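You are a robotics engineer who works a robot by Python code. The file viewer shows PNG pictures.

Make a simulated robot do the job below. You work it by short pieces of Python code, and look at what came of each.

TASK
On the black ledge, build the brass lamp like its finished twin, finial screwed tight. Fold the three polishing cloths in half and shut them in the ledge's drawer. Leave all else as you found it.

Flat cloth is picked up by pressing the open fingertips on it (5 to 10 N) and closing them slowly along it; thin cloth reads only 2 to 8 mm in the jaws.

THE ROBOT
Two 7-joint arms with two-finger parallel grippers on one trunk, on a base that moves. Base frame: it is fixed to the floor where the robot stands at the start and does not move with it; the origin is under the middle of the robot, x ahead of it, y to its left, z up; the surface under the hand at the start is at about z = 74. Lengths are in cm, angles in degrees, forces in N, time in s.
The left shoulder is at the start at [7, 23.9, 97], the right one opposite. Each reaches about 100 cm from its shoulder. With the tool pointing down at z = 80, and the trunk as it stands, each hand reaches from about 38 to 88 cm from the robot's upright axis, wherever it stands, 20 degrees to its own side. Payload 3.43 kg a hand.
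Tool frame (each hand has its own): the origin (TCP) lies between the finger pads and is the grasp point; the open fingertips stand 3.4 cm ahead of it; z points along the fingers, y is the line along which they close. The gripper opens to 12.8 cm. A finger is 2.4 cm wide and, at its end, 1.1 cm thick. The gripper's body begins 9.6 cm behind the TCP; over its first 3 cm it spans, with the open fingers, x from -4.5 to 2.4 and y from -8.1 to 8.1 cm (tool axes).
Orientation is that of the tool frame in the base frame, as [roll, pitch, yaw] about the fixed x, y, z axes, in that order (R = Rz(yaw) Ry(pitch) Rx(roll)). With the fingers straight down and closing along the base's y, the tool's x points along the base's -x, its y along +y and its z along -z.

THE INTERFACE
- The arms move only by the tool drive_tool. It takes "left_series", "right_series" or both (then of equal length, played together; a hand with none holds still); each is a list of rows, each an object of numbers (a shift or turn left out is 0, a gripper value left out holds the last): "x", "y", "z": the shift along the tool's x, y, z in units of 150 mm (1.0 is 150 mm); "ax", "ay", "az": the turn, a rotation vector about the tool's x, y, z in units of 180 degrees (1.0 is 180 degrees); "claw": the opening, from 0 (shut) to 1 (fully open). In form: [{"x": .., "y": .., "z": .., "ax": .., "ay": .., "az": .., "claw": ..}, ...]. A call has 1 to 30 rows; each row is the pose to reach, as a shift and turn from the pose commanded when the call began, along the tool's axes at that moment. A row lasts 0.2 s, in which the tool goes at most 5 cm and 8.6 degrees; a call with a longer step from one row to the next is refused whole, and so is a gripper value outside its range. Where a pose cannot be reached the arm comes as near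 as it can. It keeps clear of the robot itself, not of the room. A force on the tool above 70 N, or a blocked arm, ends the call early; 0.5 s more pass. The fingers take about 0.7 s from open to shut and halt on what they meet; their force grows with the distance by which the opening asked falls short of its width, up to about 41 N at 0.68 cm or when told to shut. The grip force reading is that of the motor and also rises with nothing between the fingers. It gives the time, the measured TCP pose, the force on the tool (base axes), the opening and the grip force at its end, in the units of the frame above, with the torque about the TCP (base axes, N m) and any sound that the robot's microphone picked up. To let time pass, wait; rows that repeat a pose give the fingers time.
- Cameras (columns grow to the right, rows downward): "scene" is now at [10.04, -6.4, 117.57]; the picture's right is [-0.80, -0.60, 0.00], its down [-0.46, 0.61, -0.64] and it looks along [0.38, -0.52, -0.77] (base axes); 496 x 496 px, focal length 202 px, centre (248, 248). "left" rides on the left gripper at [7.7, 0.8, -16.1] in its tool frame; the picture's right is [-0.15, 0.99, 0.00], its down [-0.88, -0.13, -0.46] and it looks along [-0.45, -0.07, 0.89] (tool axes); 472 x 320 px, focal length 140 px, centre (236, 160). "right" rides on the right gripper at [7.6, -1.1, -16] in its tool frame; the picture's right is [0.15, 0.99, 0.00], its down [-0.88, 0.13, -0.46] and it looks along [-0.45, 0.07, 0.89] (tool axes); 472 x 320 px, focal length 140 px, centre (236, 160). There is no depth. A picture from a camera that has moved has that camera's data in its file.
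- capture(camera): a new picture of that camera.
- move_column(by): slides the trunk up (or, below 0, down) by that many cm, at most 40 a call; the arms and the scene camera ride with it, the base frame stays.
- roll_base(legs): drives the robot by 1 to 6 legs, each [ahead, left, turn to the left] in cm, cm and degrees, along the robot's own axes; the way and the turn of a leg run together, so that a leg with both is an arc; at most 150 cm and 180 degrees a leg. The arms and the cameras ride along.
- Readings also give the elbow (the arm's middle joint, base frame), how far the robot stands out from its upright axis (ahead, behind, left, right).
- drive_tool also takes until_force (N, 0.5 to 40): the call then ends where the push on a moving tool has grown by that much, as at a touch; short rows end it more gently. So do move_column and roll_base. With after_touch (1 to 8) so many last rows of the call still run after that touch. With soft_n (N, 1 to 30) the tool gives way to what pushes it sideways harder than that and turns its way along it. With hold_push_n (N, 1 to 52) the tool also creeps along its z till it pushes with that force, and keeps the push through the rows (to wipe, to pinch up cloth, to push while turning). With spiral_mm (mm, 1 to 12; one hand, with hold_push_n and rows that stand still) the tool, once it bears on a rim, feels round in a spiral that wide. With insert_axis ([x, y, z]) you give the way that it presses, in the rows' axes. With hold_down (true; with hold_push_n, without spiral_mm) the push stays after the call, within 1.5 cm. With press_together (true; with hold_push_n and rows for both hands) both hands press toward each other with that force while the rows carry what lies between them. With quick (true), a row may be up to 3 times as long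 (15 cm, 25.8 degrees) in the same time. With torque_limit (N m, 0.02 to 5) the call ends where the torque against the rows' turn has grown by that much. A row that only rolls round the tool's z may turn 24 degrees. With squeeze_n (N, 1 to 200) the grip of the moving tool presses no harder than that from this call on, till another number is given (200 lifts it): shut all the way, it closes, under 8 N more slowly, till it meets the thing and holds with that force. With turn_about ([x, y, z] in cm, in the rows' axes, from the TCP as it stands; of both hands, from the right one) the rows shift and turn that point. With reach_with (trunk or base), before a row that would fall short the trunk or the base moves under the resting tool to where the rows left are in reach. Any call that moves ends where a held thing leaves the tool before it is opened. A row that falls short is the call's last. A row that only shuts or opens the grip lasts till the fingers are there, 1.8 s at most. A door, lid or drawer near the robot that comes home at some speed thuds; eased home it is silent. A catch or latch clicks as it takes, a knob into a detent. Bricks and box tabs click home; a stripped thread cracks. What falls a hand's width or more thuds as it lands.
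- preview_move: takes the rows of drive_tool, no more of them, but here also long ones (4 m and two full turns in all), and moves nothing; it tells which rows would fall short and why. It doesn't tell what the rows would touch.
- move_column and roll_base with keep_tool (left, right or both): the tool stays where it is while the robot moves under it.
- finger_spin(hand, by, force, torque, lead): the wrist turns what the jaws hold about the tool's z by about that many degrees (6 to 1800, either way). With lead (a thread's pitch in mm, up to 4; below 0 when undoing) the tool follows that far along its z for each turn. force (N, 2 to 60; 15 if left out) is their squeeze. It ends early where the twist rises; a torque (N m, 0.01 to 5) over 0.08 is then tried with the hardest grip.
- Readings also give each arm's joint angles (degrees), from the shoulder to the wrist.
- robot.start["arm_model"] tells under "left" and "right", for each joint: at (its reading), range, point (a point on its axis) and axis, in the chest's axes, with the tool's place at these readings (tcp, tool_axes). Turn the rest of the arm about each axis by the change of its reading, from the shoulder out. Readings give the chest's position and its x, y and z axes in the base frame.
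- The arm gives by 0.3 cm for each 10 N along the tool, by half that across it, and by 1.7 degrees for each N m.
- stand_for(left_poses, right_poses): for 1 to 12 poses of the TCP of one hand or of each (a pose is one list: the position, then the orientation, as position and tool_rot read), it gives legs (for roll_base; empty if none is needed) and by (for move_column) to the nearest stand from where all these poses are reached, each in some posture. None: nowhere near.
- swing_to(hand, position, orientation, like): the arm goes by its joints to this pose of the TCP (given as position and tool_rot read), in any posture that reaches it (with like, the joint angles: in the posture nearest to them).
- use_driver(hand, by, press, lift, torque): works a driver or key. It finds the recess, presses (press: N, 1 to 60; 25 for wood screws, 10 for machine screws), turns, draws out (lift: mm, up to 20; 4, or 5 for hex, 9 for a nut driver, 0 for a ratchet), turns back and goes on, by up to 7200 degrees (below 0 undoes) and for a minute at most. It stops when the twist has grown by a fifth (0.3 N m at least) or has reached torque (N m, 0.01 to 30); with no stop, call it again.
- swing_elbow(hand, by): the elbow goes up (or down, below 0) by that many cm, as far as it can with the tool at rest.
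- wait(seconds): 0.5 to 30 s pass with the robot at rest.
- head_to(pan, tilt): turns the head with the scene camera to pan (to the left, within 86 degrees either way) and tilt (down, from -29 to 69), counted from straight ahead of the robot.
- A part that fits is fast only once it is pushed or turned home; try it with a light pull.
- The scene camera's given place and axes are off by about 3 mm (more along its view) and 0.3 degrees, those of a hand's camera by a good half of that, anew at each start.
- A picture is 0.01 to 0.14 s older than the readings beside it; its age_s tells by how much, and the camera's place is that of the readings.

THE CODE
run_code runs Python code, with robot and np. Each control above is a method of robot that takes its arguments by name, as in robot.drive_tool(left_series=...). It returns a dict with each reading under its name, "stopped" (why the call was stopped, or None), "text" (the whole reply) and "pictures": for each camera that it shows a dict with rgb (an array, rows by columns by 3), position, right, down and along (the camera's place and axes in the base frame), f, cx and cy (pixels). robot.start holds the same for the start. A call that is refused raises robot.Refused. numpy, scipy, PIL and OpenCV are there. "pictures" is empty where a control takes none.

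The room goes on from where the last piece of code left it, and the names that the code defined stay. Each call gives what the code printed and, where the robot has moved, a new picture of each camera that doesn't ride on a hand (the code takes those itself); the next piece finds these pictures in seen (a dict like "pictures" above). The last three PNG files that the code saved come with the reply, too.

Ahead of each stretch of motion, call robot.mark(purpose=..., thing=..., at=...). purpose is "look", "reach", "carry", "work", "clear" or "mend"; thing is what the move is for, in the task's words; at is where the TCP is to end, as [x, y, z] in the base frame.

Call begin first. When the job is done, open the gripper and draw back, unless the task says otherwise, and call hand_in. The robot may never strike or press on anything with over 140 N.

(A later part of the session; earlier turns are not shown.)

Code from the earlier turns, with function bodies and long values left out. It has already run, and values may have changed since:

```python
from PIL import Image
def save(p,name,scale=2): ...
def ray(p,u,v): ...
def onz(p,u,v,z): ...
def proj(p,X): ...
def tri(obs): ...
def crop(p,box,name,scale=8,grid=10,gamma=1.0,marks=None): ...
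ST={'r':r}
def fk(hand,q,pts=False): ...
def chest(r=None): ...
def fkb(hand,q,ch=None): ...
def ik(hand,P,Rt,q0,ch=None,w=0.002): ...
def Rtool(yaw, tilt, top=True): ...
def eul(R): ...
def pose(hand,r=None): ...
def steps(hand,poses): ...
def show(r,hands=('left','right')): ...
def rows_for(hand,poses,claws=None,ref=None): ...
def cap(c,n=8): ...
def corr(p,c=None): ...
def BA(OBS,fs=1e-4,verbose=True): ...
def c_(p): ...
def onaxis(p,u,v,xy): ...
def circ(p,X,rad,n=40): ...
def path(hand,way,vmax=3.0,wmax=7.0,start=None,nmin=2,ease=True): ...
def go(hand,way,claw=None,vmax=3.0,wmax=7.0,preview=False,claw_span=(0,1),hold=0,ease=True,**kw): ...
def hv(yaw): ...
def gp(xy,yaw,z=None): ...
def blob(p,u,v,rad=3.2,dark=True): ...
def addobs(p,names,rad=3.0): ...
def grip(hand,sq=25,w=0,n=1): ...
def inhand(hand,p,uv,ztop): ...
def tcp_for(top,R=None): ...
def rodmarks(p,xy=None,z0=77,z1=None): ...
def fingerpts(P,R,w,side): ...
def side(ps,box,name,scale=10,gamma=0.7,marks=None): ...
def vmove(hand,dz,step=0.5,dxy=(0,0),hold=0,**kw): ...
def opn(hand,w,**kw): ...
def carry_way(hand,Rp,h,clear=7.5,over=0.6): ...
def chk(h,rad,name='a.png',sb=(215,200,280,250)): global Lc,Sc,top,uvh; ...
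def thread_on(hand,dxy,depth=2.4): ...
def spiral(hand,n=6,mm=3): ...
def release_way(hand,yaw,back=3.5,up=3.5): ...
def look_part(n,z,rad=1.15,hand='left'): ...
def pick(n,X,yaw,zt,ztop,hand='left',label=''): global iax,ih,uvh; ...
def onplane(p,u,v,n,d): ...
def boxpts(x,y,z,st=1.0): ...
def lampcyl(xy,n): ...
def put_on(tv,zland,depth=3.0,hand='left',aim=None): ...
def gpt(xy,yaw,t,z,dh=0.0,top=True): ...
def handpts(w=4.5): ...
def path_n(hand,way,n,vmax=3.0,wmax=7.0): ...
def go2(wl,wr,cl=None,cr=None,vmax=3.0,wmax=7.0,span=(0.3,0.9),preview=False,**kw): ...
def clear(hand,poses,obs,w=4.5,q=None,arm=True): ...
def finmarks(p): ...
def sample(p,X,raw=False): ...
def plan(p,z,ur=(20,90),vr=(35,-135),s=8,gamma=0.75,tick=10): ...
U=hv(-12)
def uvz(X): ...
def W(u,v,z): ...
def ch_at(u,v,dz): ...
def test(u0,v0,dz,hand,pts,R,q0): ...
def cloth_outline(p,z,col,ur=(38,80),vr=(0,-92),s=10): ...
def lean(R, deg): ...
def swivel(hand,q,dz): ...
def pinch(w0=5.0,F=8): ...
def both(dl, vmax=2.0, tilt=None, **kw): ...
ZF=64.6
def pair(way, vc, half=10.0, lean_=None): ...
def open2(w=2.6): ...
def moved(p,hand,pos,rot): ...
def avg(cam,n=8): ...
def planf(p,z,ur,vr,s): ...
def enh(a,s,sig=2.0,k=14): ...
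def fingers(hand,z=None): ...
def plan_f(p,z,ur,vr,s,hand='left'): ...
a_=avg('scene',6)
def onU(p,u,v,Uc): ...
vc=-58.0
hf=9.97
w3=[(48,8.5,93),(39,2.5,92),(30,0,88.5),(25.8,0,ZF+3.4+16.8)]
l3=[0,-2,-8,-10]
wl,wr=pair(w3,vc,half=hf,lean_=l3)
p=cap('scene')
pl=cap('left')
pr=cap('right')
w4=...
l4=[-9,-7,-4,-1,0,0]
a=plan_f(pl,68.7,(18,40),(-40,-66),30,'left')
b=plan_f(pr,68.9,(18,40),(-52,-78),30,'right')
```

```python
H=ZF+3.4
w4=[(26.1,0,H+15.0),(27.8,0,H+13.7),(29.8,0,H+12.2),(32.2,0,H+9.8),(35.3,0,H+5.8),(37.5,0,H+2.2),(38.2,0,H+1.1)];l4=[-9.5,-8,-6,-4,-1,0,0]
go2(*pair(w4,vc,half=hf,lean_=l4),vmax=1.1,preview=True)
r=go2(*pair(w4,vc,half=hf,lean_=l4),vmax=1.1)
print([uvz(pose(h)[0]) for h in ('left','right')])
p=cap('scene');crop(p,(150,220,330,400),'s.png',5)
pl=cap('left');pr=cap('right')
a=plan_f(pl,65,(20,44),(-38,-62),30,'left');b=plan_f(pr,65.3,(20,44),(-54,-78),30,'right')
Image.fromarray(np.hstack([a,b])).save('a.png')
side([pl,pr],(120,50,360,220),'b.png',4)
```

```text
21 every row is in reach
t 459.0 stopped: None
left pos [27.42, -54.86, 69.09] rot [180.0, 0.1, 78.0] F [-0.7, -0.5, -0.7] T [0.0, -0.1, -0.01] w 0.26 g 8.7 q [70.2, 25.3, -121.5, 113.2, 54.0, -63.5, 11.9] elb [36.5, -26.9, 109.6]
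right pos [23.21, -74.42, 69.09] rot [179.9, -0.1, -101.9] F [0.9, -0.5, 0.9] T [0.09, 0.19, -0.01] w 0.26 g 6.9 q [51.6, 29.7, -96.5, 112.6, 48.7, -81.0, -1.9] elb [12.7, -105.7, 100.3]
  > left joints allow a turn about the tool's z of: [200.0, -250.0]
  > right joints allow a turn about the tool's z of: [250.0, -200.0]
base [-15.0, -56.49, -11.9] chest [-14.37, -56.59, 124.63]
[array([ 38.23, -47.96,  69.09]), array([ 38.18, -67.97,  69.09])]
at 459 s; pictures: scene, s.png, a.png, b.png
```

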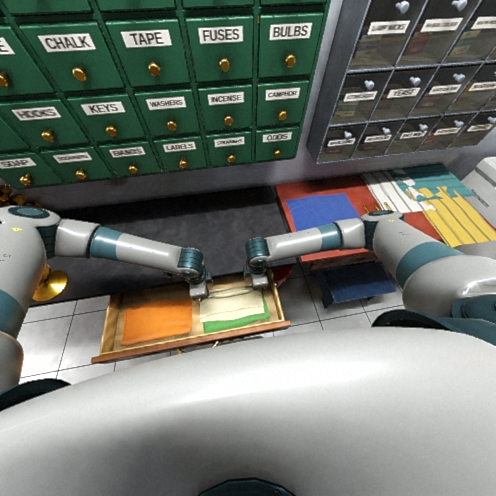

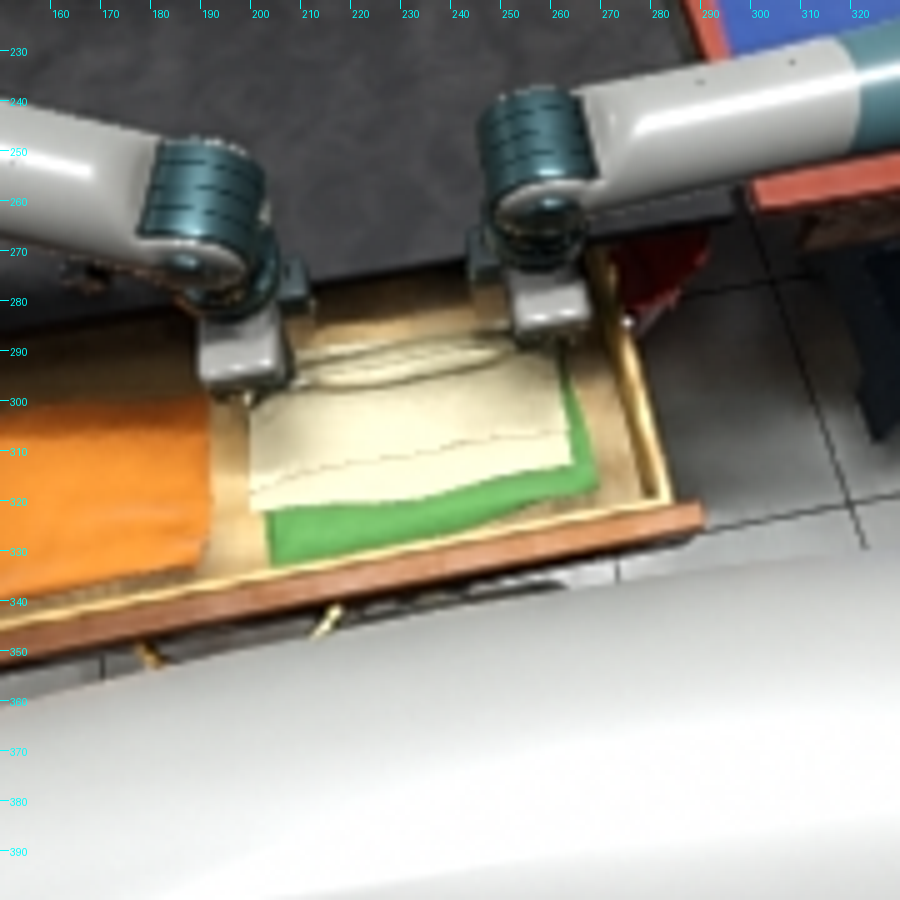

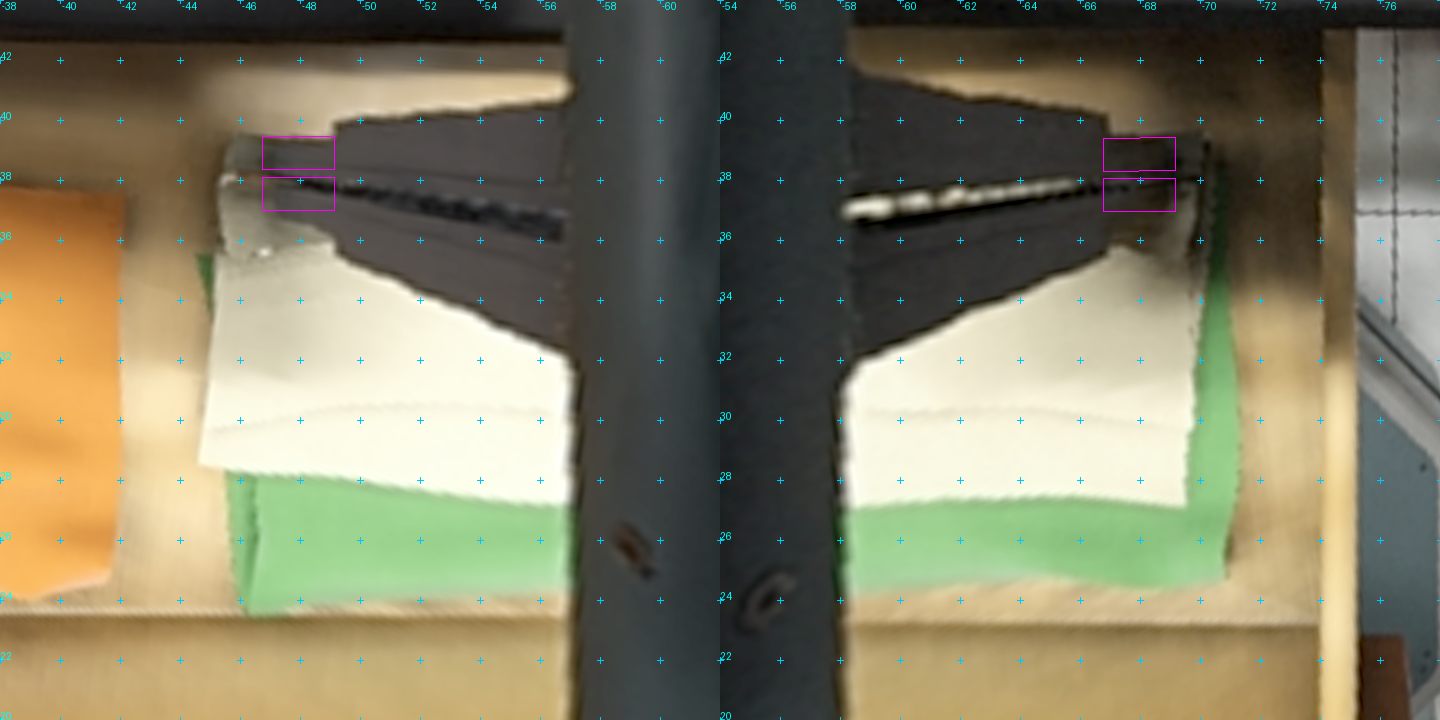

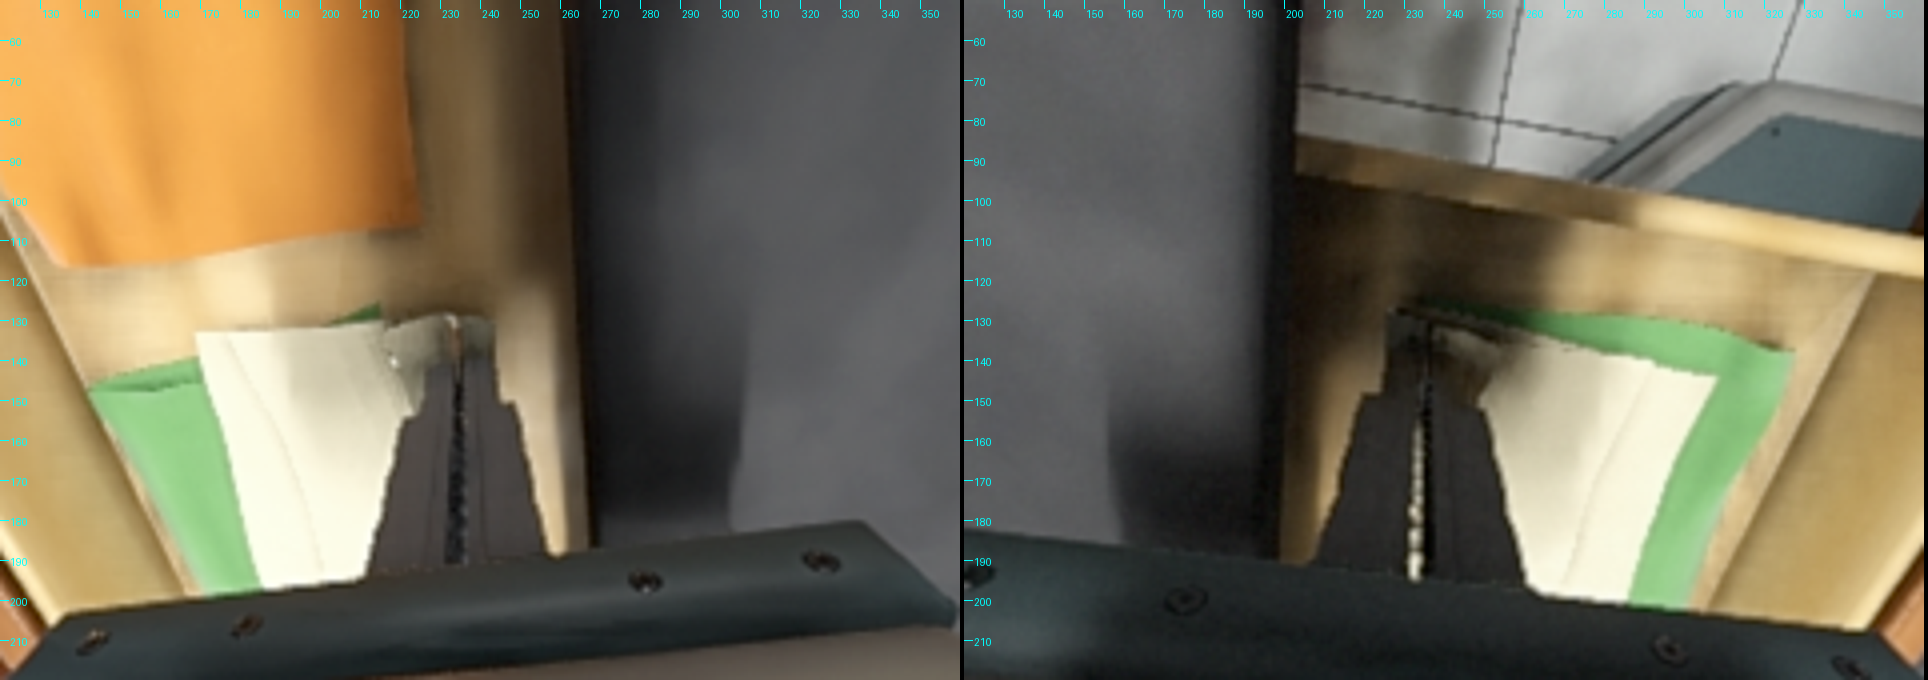

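```python
robot.mark(purpose='clear',thing='cream polishing cloth',at=[float(x) for x in W(36.2,vc+hf,69.0)])
fs=np.linspace(0,1,9)[1:]
a={}
for h,wo in (('left',3.6),('right',6.6)):
    P,R=pose(h)
    a[h+'_series']=rows_for(h,[(P+W(-f*((wo-0.26)/2+0.2),0,-0.25*min(1,3*f)),R) for f in fs],[0.26+(wo-0.26)*f+0.2*(1-f) for f in fs])
r=robot.drive_tool(**a);show(r)
print([uvz(pose(h)[0]) for h in ('left','right')])
p=cap('scene');crop(p,(150,220,330,400),'s.png',5)
pl=cap('left');pr=cap('right')
a=plan_f(pl,65,(20,44),(-38,-62),30,'left');b=plan_f(pr,65.3,(20,44),(-54,-78),30,'right')
Image.fromarray(np.hstack([a,b])).save('a.png')
side([pl,pr],(120,50,360,220),'b.png',4)
```

```text
t 461.2 stopped: None
left pos [25.59, -54.5, 68.85] rot [-179.7, 0.2, 78.0] F [-0.5, -0.7, -0.7] T [0.04, -0.07, -0.01] w 3.62 g 0.0 q [69.1, 25.5, -121.7, 115.4, 52.0, -64.8, 14.3] elb [36.2, -26.6, 108.7]
right pos [19.91, -73.8, 68.85] rot [-179.8, 0.0, -102.0] F [0.4, -0.5, 0.8] T [0.11, 0.09, -0.01] w 6.55 g 0.1 q [50.2, 30.3, -98.6, 117.0, 45.5, -82.3, 2.5] elb [11.8, -105.9, 99.4]
  > left joints allow a turn about the tool's z of: [200.0, -250.0]
  > right joints allow a turn about the tool's z of: [250.0, -210.0]
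base [-15.0, -56.49, -11.9] chest [-14.38, -56.59, 124.49]
[array([ 36.36, -47.99,  68.85]), array([ 34.82, -68.05,  68.85])]
at 461 s; pictures: scene, s.png, a.png, b.png
```

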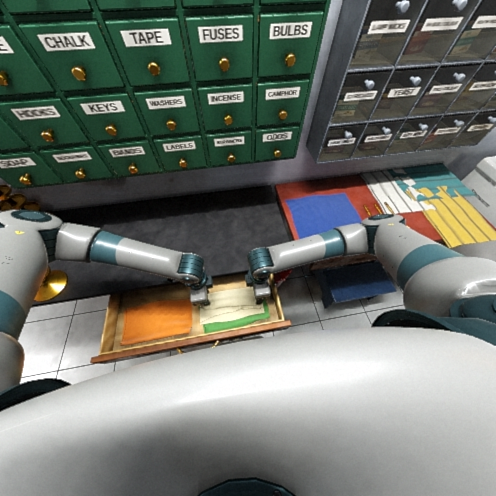

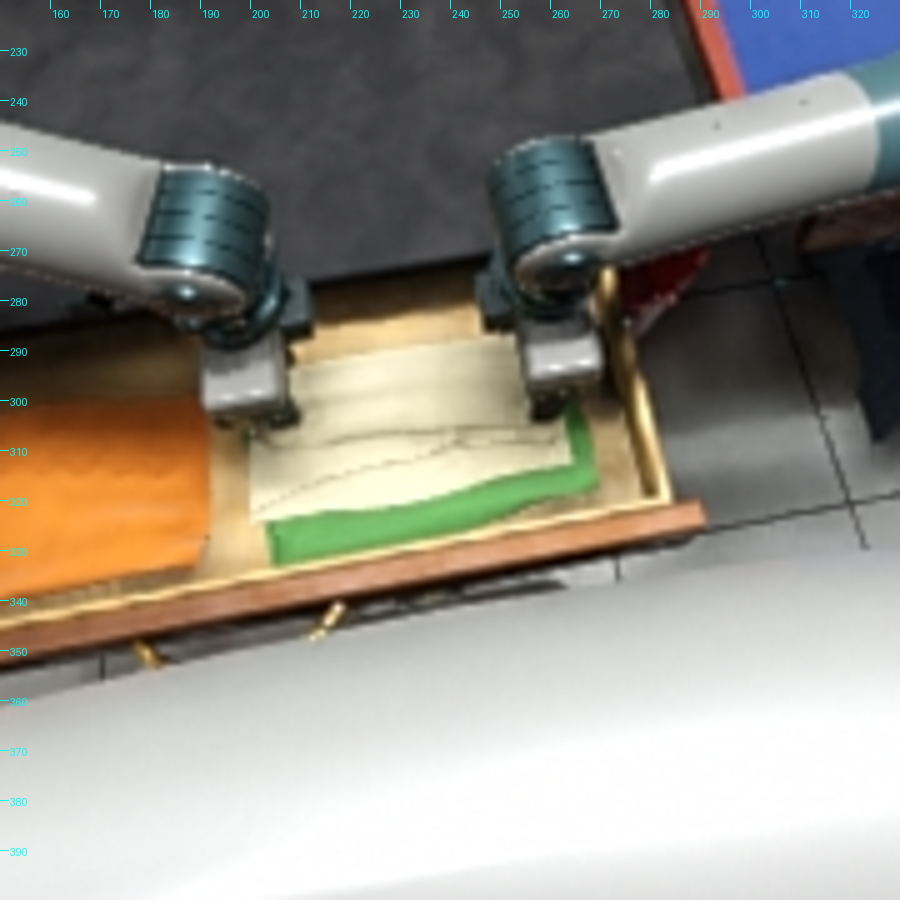

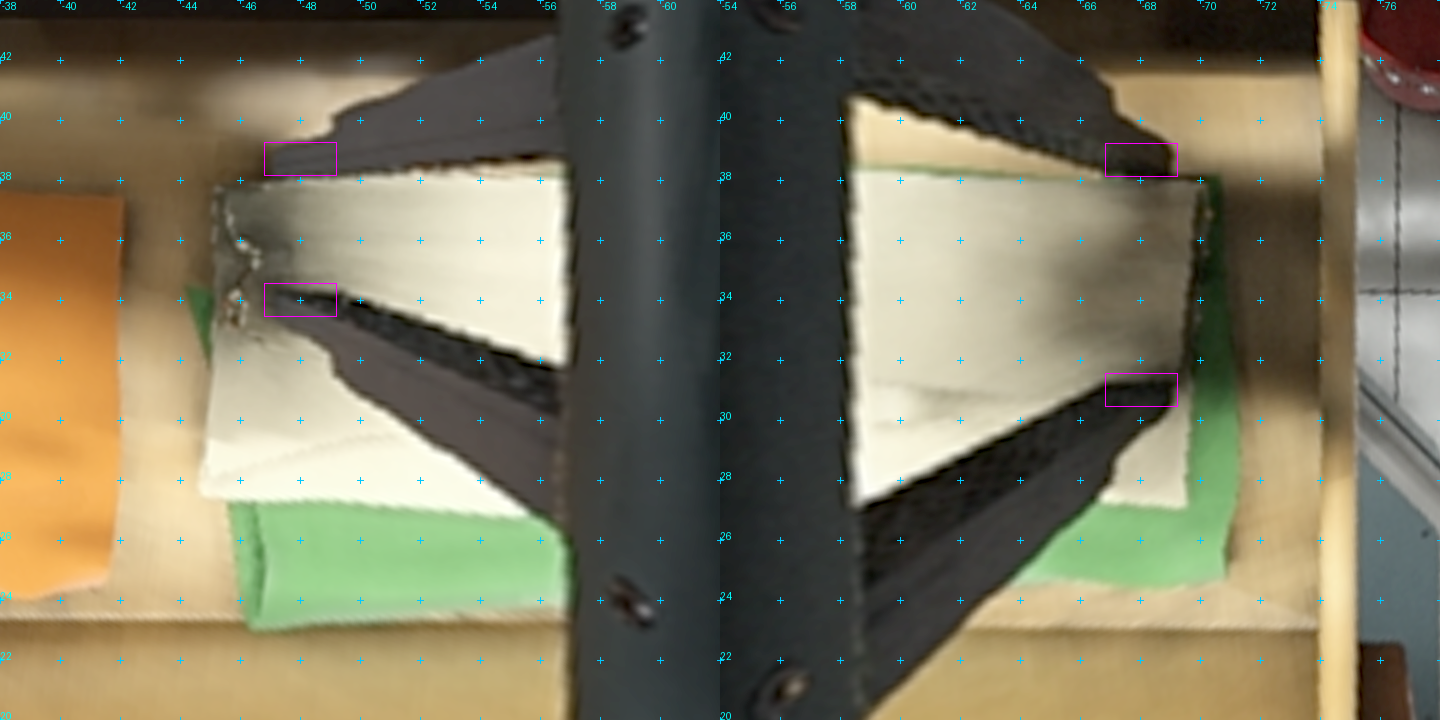

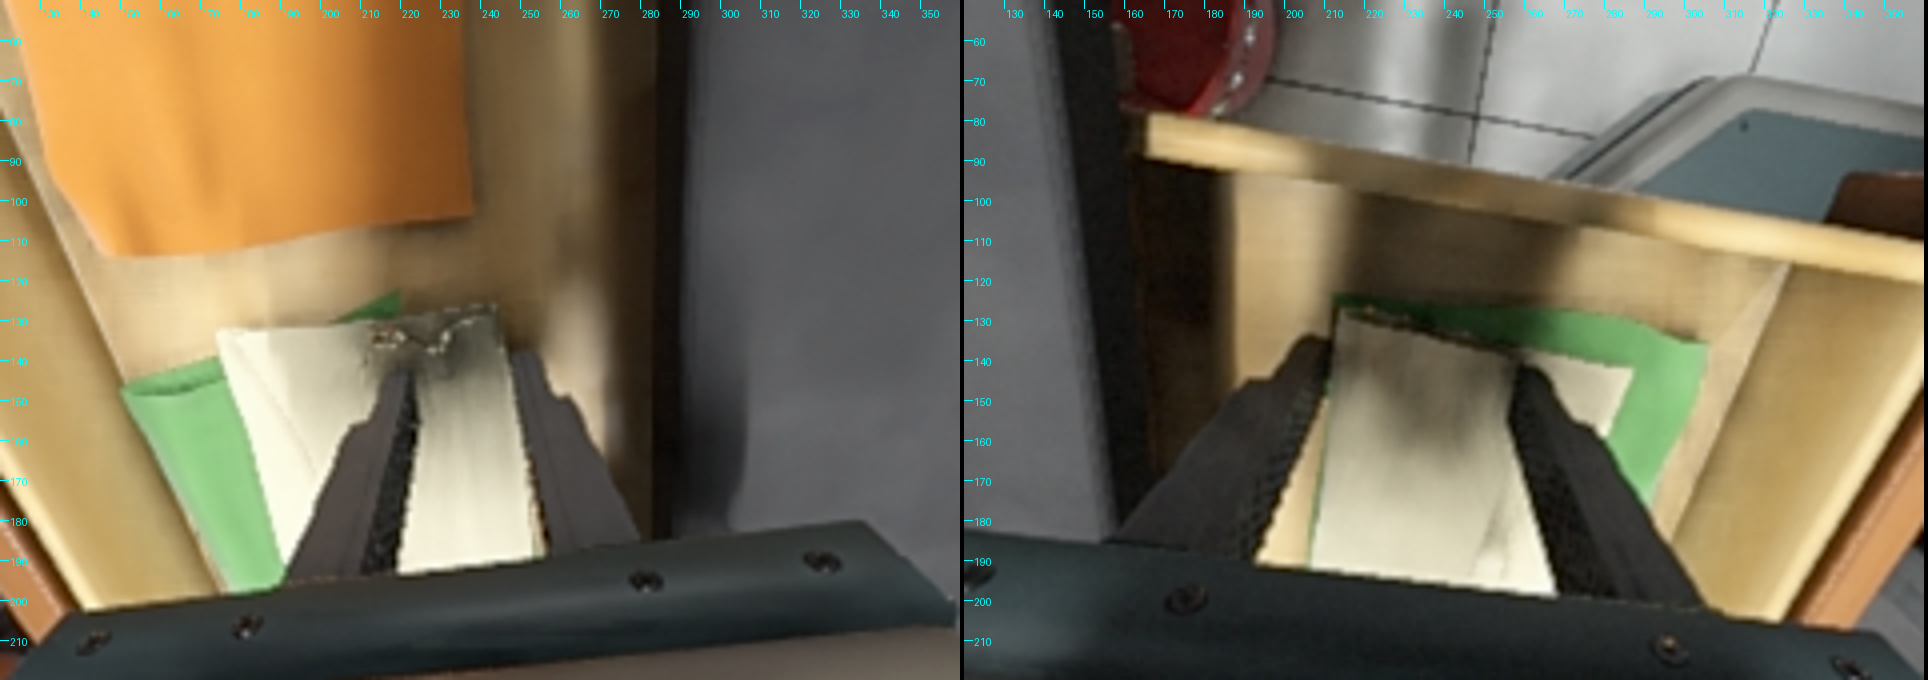

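```python
a_=avg('scene',8);a_['rgb']=a_['rgb'].astype(np.uint8);crop(a_,(190,278,280,340),'s.png',14,gamma=1.6)
l_=avg('left',8);l_['rgb']=l_['rgb'].astype(np.uint8);crop(l_,(165,110,265,200),'a.png',11,gamma=0.9)
r_=avg('right',8);r_['rgb']=r_['rgb'].astype(np.uint8);crop(r_,(195,115,305,205),'b.png',11,gamma=0.9)
```

```text
at 461 s; pictures: s.png, a.png, b.png
```

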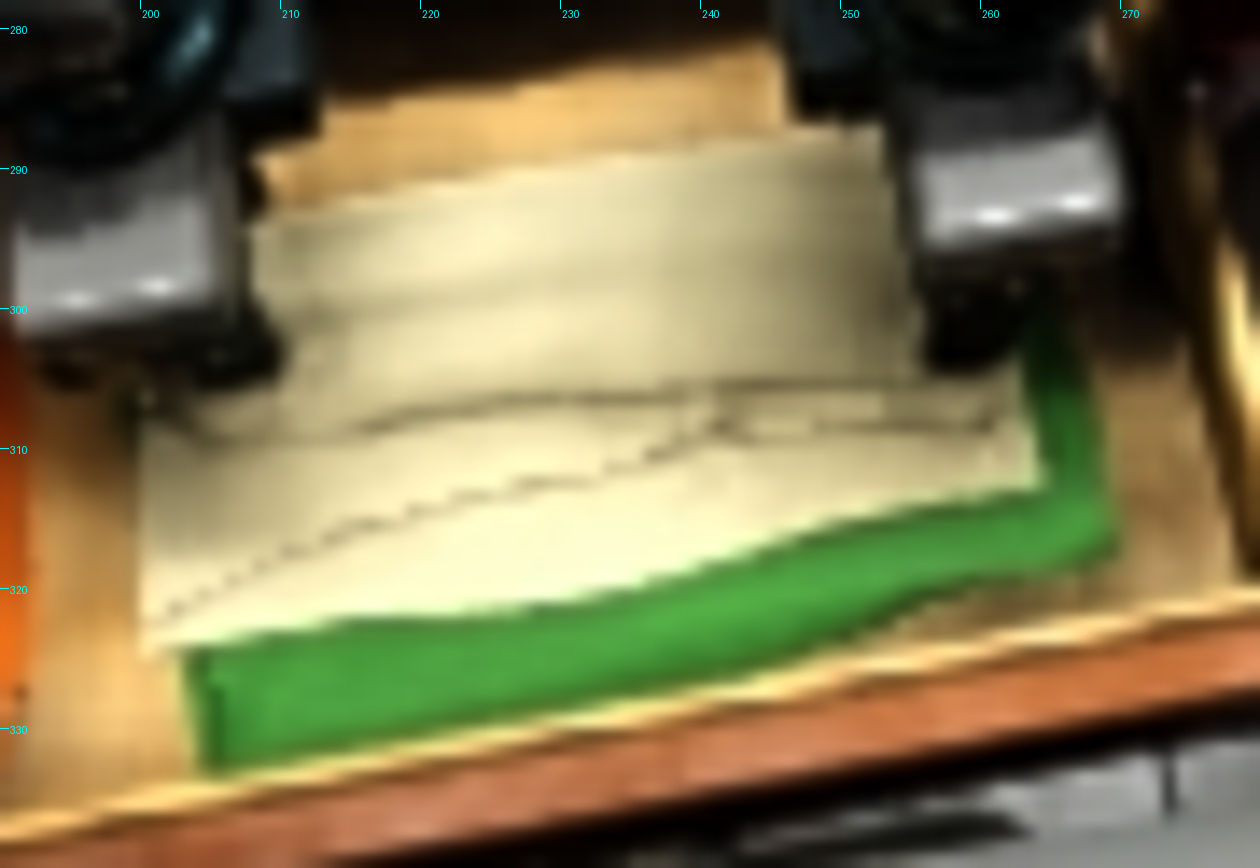

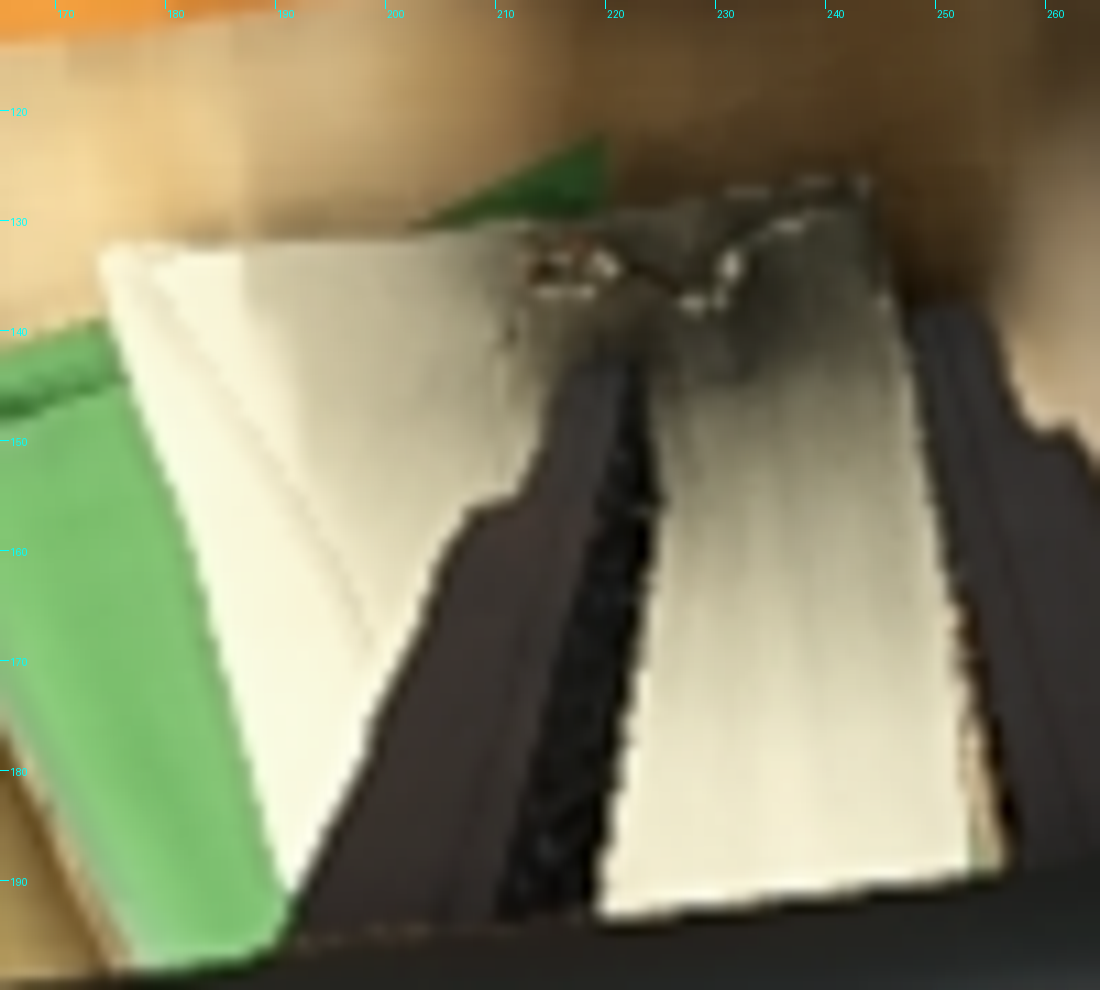

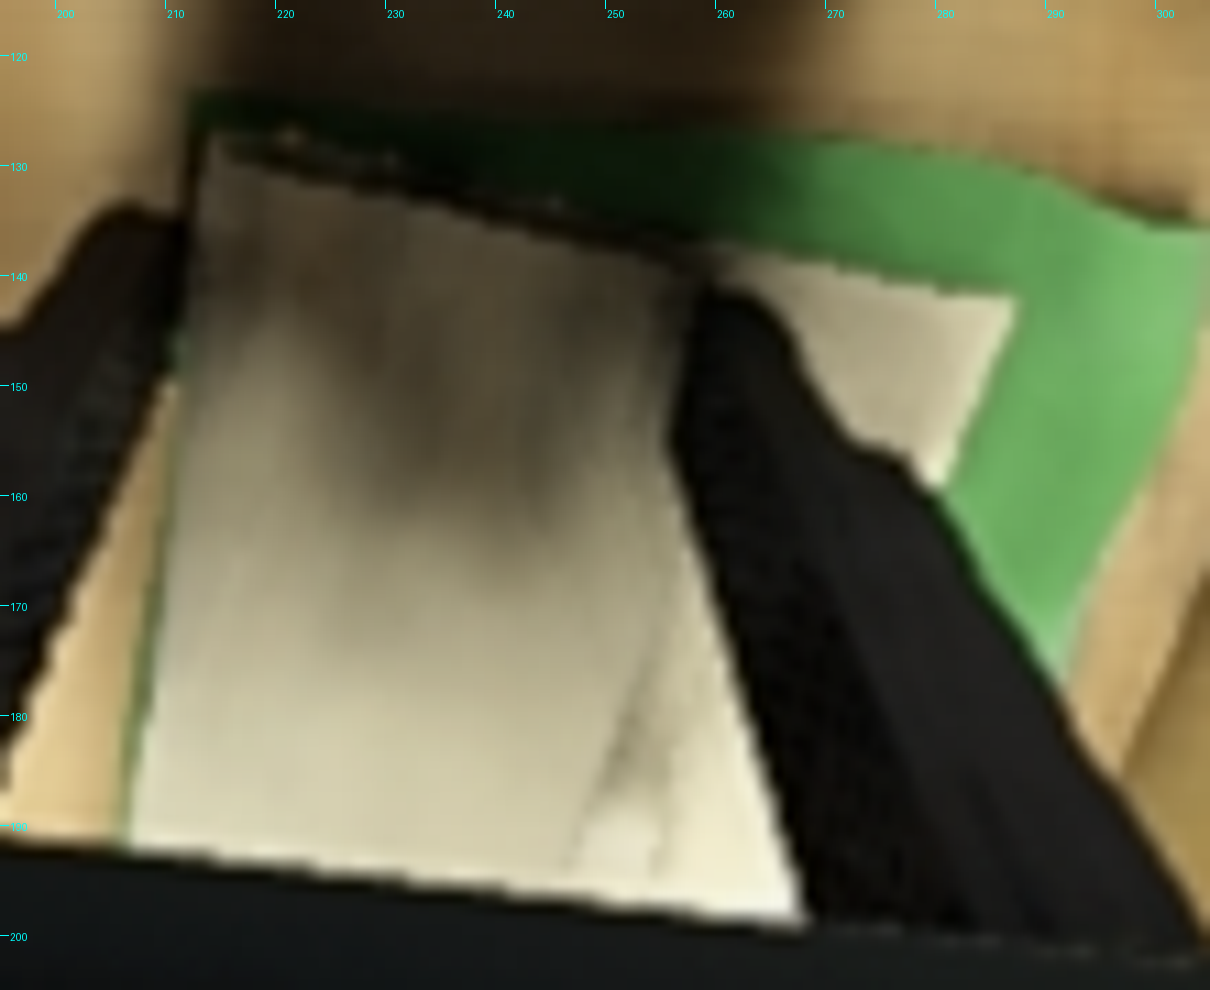

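```python
robot.mark(purpose='mend',thing='draw the pleat out of the cream cloth',at=[float(x) for x in W(38.5,vc+hf,68.8)])
fs=np.linspace(0,1,9)[1:]
a={}
for h in ('left','right'):
    P,R=pose(h);w0=ST['r'][h+'_width'];du=38.5-uvz(P)[0]
    a[h+'_series']=rows_for(h,[(P+W(f*du,0,-0.05),R) for f in fs],[w0+(1.0-w0)*f for f in fs])
r=robot.drive_tool(**a);show(r)
print([uvz(pose(h)[0]) for h in ('left','right')])
a_=avg('scene',6);a_['rgb']=a_['rgb'].astype(np.uint8);crop(a_,(190,278,280,340),'s.png',12,gamma=1.5)
pl=cap('left');pr=cap('right')
a=plan_f(pl,65,(20,44),(-38,-62),30,'left');b=plan_f(pr,65.3,(20,44),(-54,-78),30,'right')
Image.fromarray(np.hstack([a,b])).save('a.png')
side([pl,pr],(150,100,330,210),'b.png',5)
```

```text
t 463.6 stopped: None
left pos [27.68, -54.98, 68.79] rot [-180.0, 0.0, 78.1] F [-0.5, -0.2, -0.6] T [-0.02, -0.07, -0.03] w 0.84 g 0.1 q [70.4, 25.0, -121.7, 112.5, 54.4, -63.1, 11.8] elb [36.6, -27.11, 109.5]
right pos [23.5, -74.49, 68.83] rot [180.0, -0.1, -101.9] F [0.1, -0.3, 1.2] T [0.06, 0.05, 0.0] w 0.96 g 5.0 q [52.1, 29.6, -97.0, 112.0, 49.0, -80.4, -2.0] elb [12.9, -105.7, 100.4]
  > left joints allow a turn about the tool's z of: [200.0, -250.0]
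  > right joints allow a turn about the tool's z of: [250.0, -200.0]
base [-15.0, -56.49, -11.9] chest [-14.37, -56.59, 124.53]
[array([ 38.51, -48.02,  68.79]), array([ 38.47, -67.98,  68.83])]
at 464 s; pictures: scene, s.png, a.png, b.png
```

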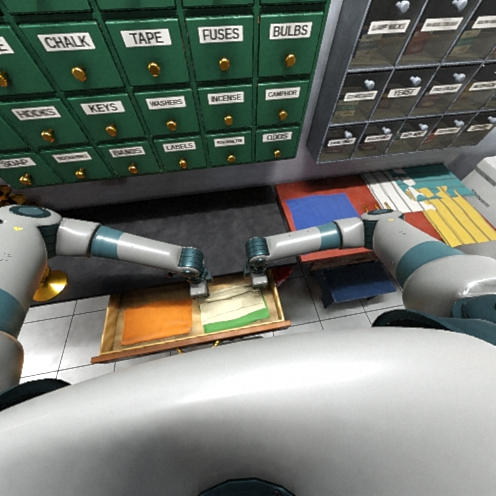

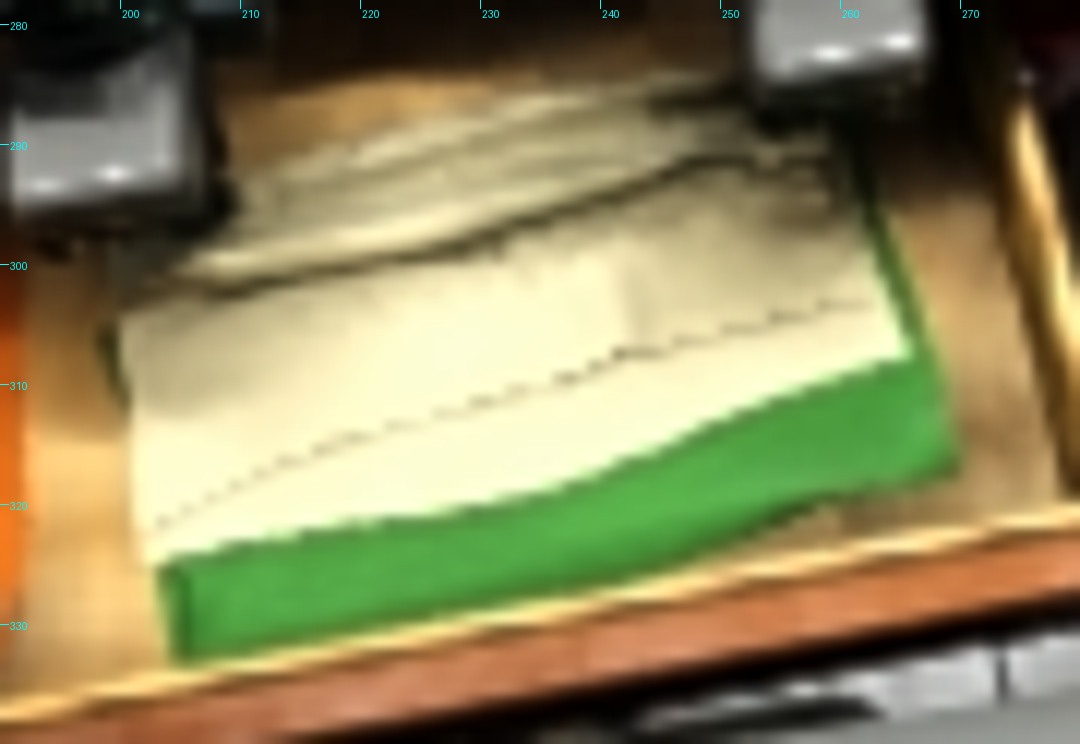

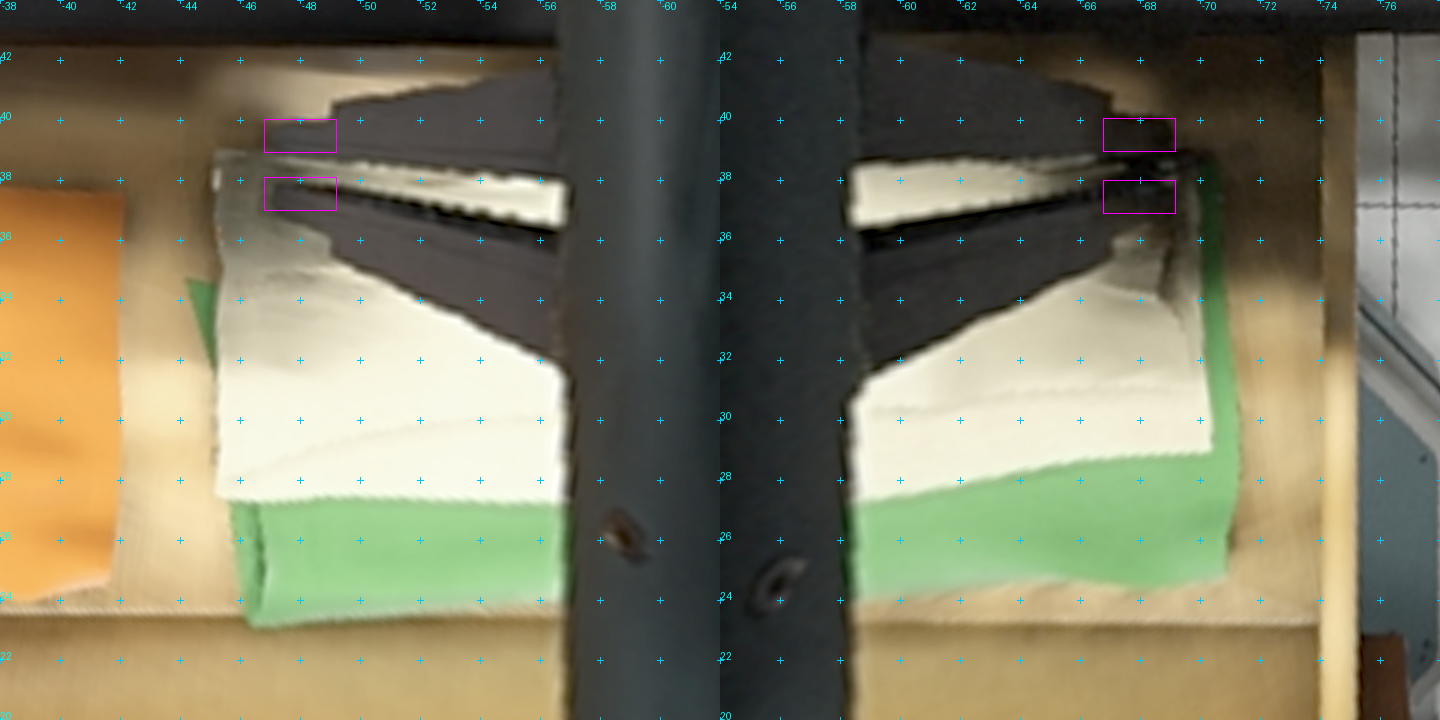

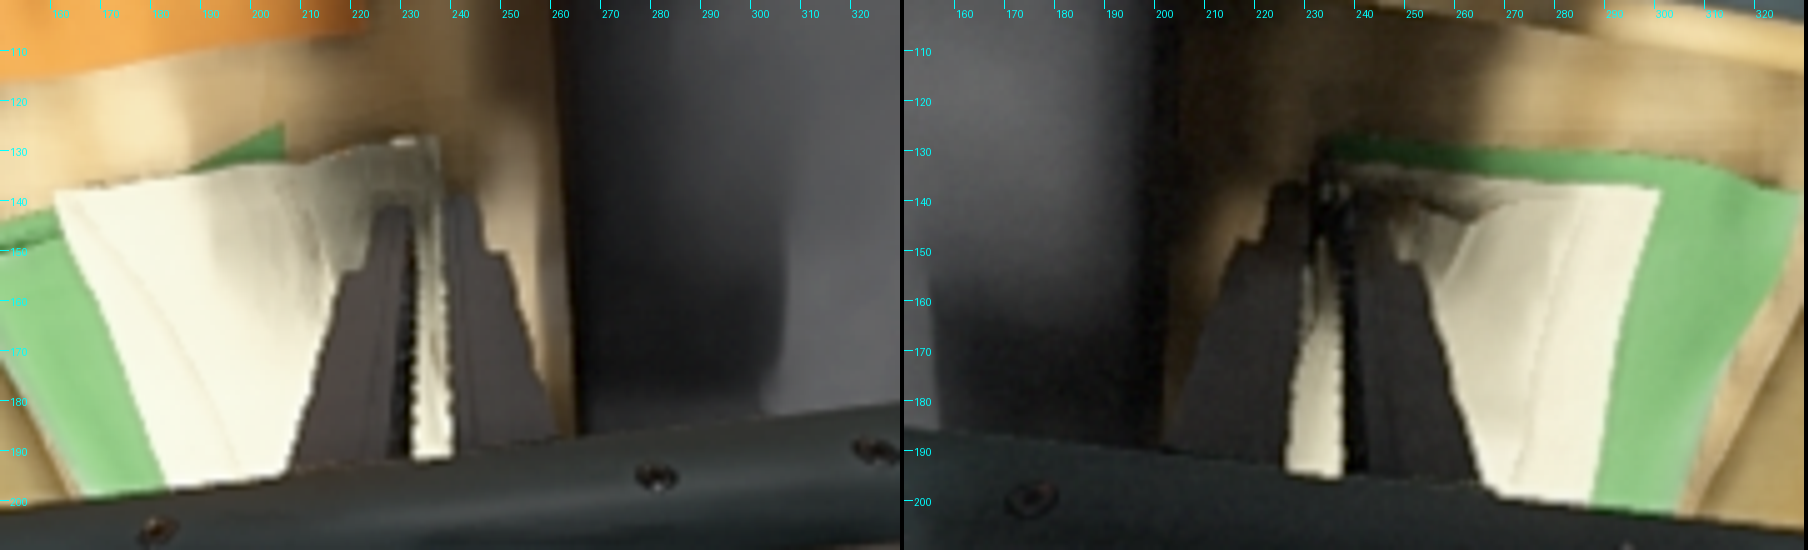

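```python
robot.mark(purpose='clear',thing='cream polishing cloth',at=[float(x) for x in W(37.5,vc+hf,75)])
a={}
for h in ('left','right'):
    P,R=pose(h)
    seq=[(0,0.25,2.0),(0,0.8,2.0),(0,1.6,2.0),(0,2.6,2.0),(-0.1,3.8,2.0),(-0.3,5.0,2.0),(-0.7,6.0,2.0),(-1.0,6.4,2.0)]
    a[h+'_series']=rows_for(h,[(P+W(du,0,dz),R) for du,dz,w in seq],[w for *_,w in seq])
r=robot.drive_tool(**a);show(r)
print([uvz(pose(h)[0]) for h in ('left','right')])
a_=avg('scene',6);a_['rgb']=a_['rgb'].astype(np.uint8);crop(a_,(190,270,280,340),'s.png',12,gamma=1.5)
pl=cap('left');pr=cap('right')
a=plan_f(pl,65,(20,46),(-38,-62),30,'left');b=plan_f(pr,65.3,(20,46),(-54,-78),30,'right')
Image.fromarray(np.hstack([a,b])).save('a.png')
side([pl,pr],(150,100,330,210),'b.png',5)
```

```text
t 465.7 stopped: None
left pos [26.73, -54.73, 75.22] rot [-180.0, 0.0, 78.1] F [-0.9, 0.5, -1.1] T [-0.17, -0.13, -0.05] w 1.94 g 0.1 q [75.4, 26.9, -119.2, 121.5, 57.9, -68.3, 14.6] elb [37.5, -26.0, 113.1]
right pos [22.54, -74.34, 75.19] rot [179.9, -0.1, -101.9] F [0.6, -1.0, 0.8] T [0.19, 0.12, -0.04] w 1.94 g 0.1 q [55.7, 31.0, -94.4, 120.9, 53.3, -87.0, 2.0] elb [13.9, -106.8, 102.7]
  > left joints allow a turn about the tool's z of: [200.0, -200.0]
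  > right joints allow a turn about the tool's z of: [200.0, -200.0]
base [-15.0, -56.49, -11.9] chest [-14.37, -56.59, 124.53]
[array([ 37.52, -47.98,  75.22]), array([ 37.5 , -68.03,  75.19])]
at 466 s; pictures: scene, s.png, a.png, b.png
```

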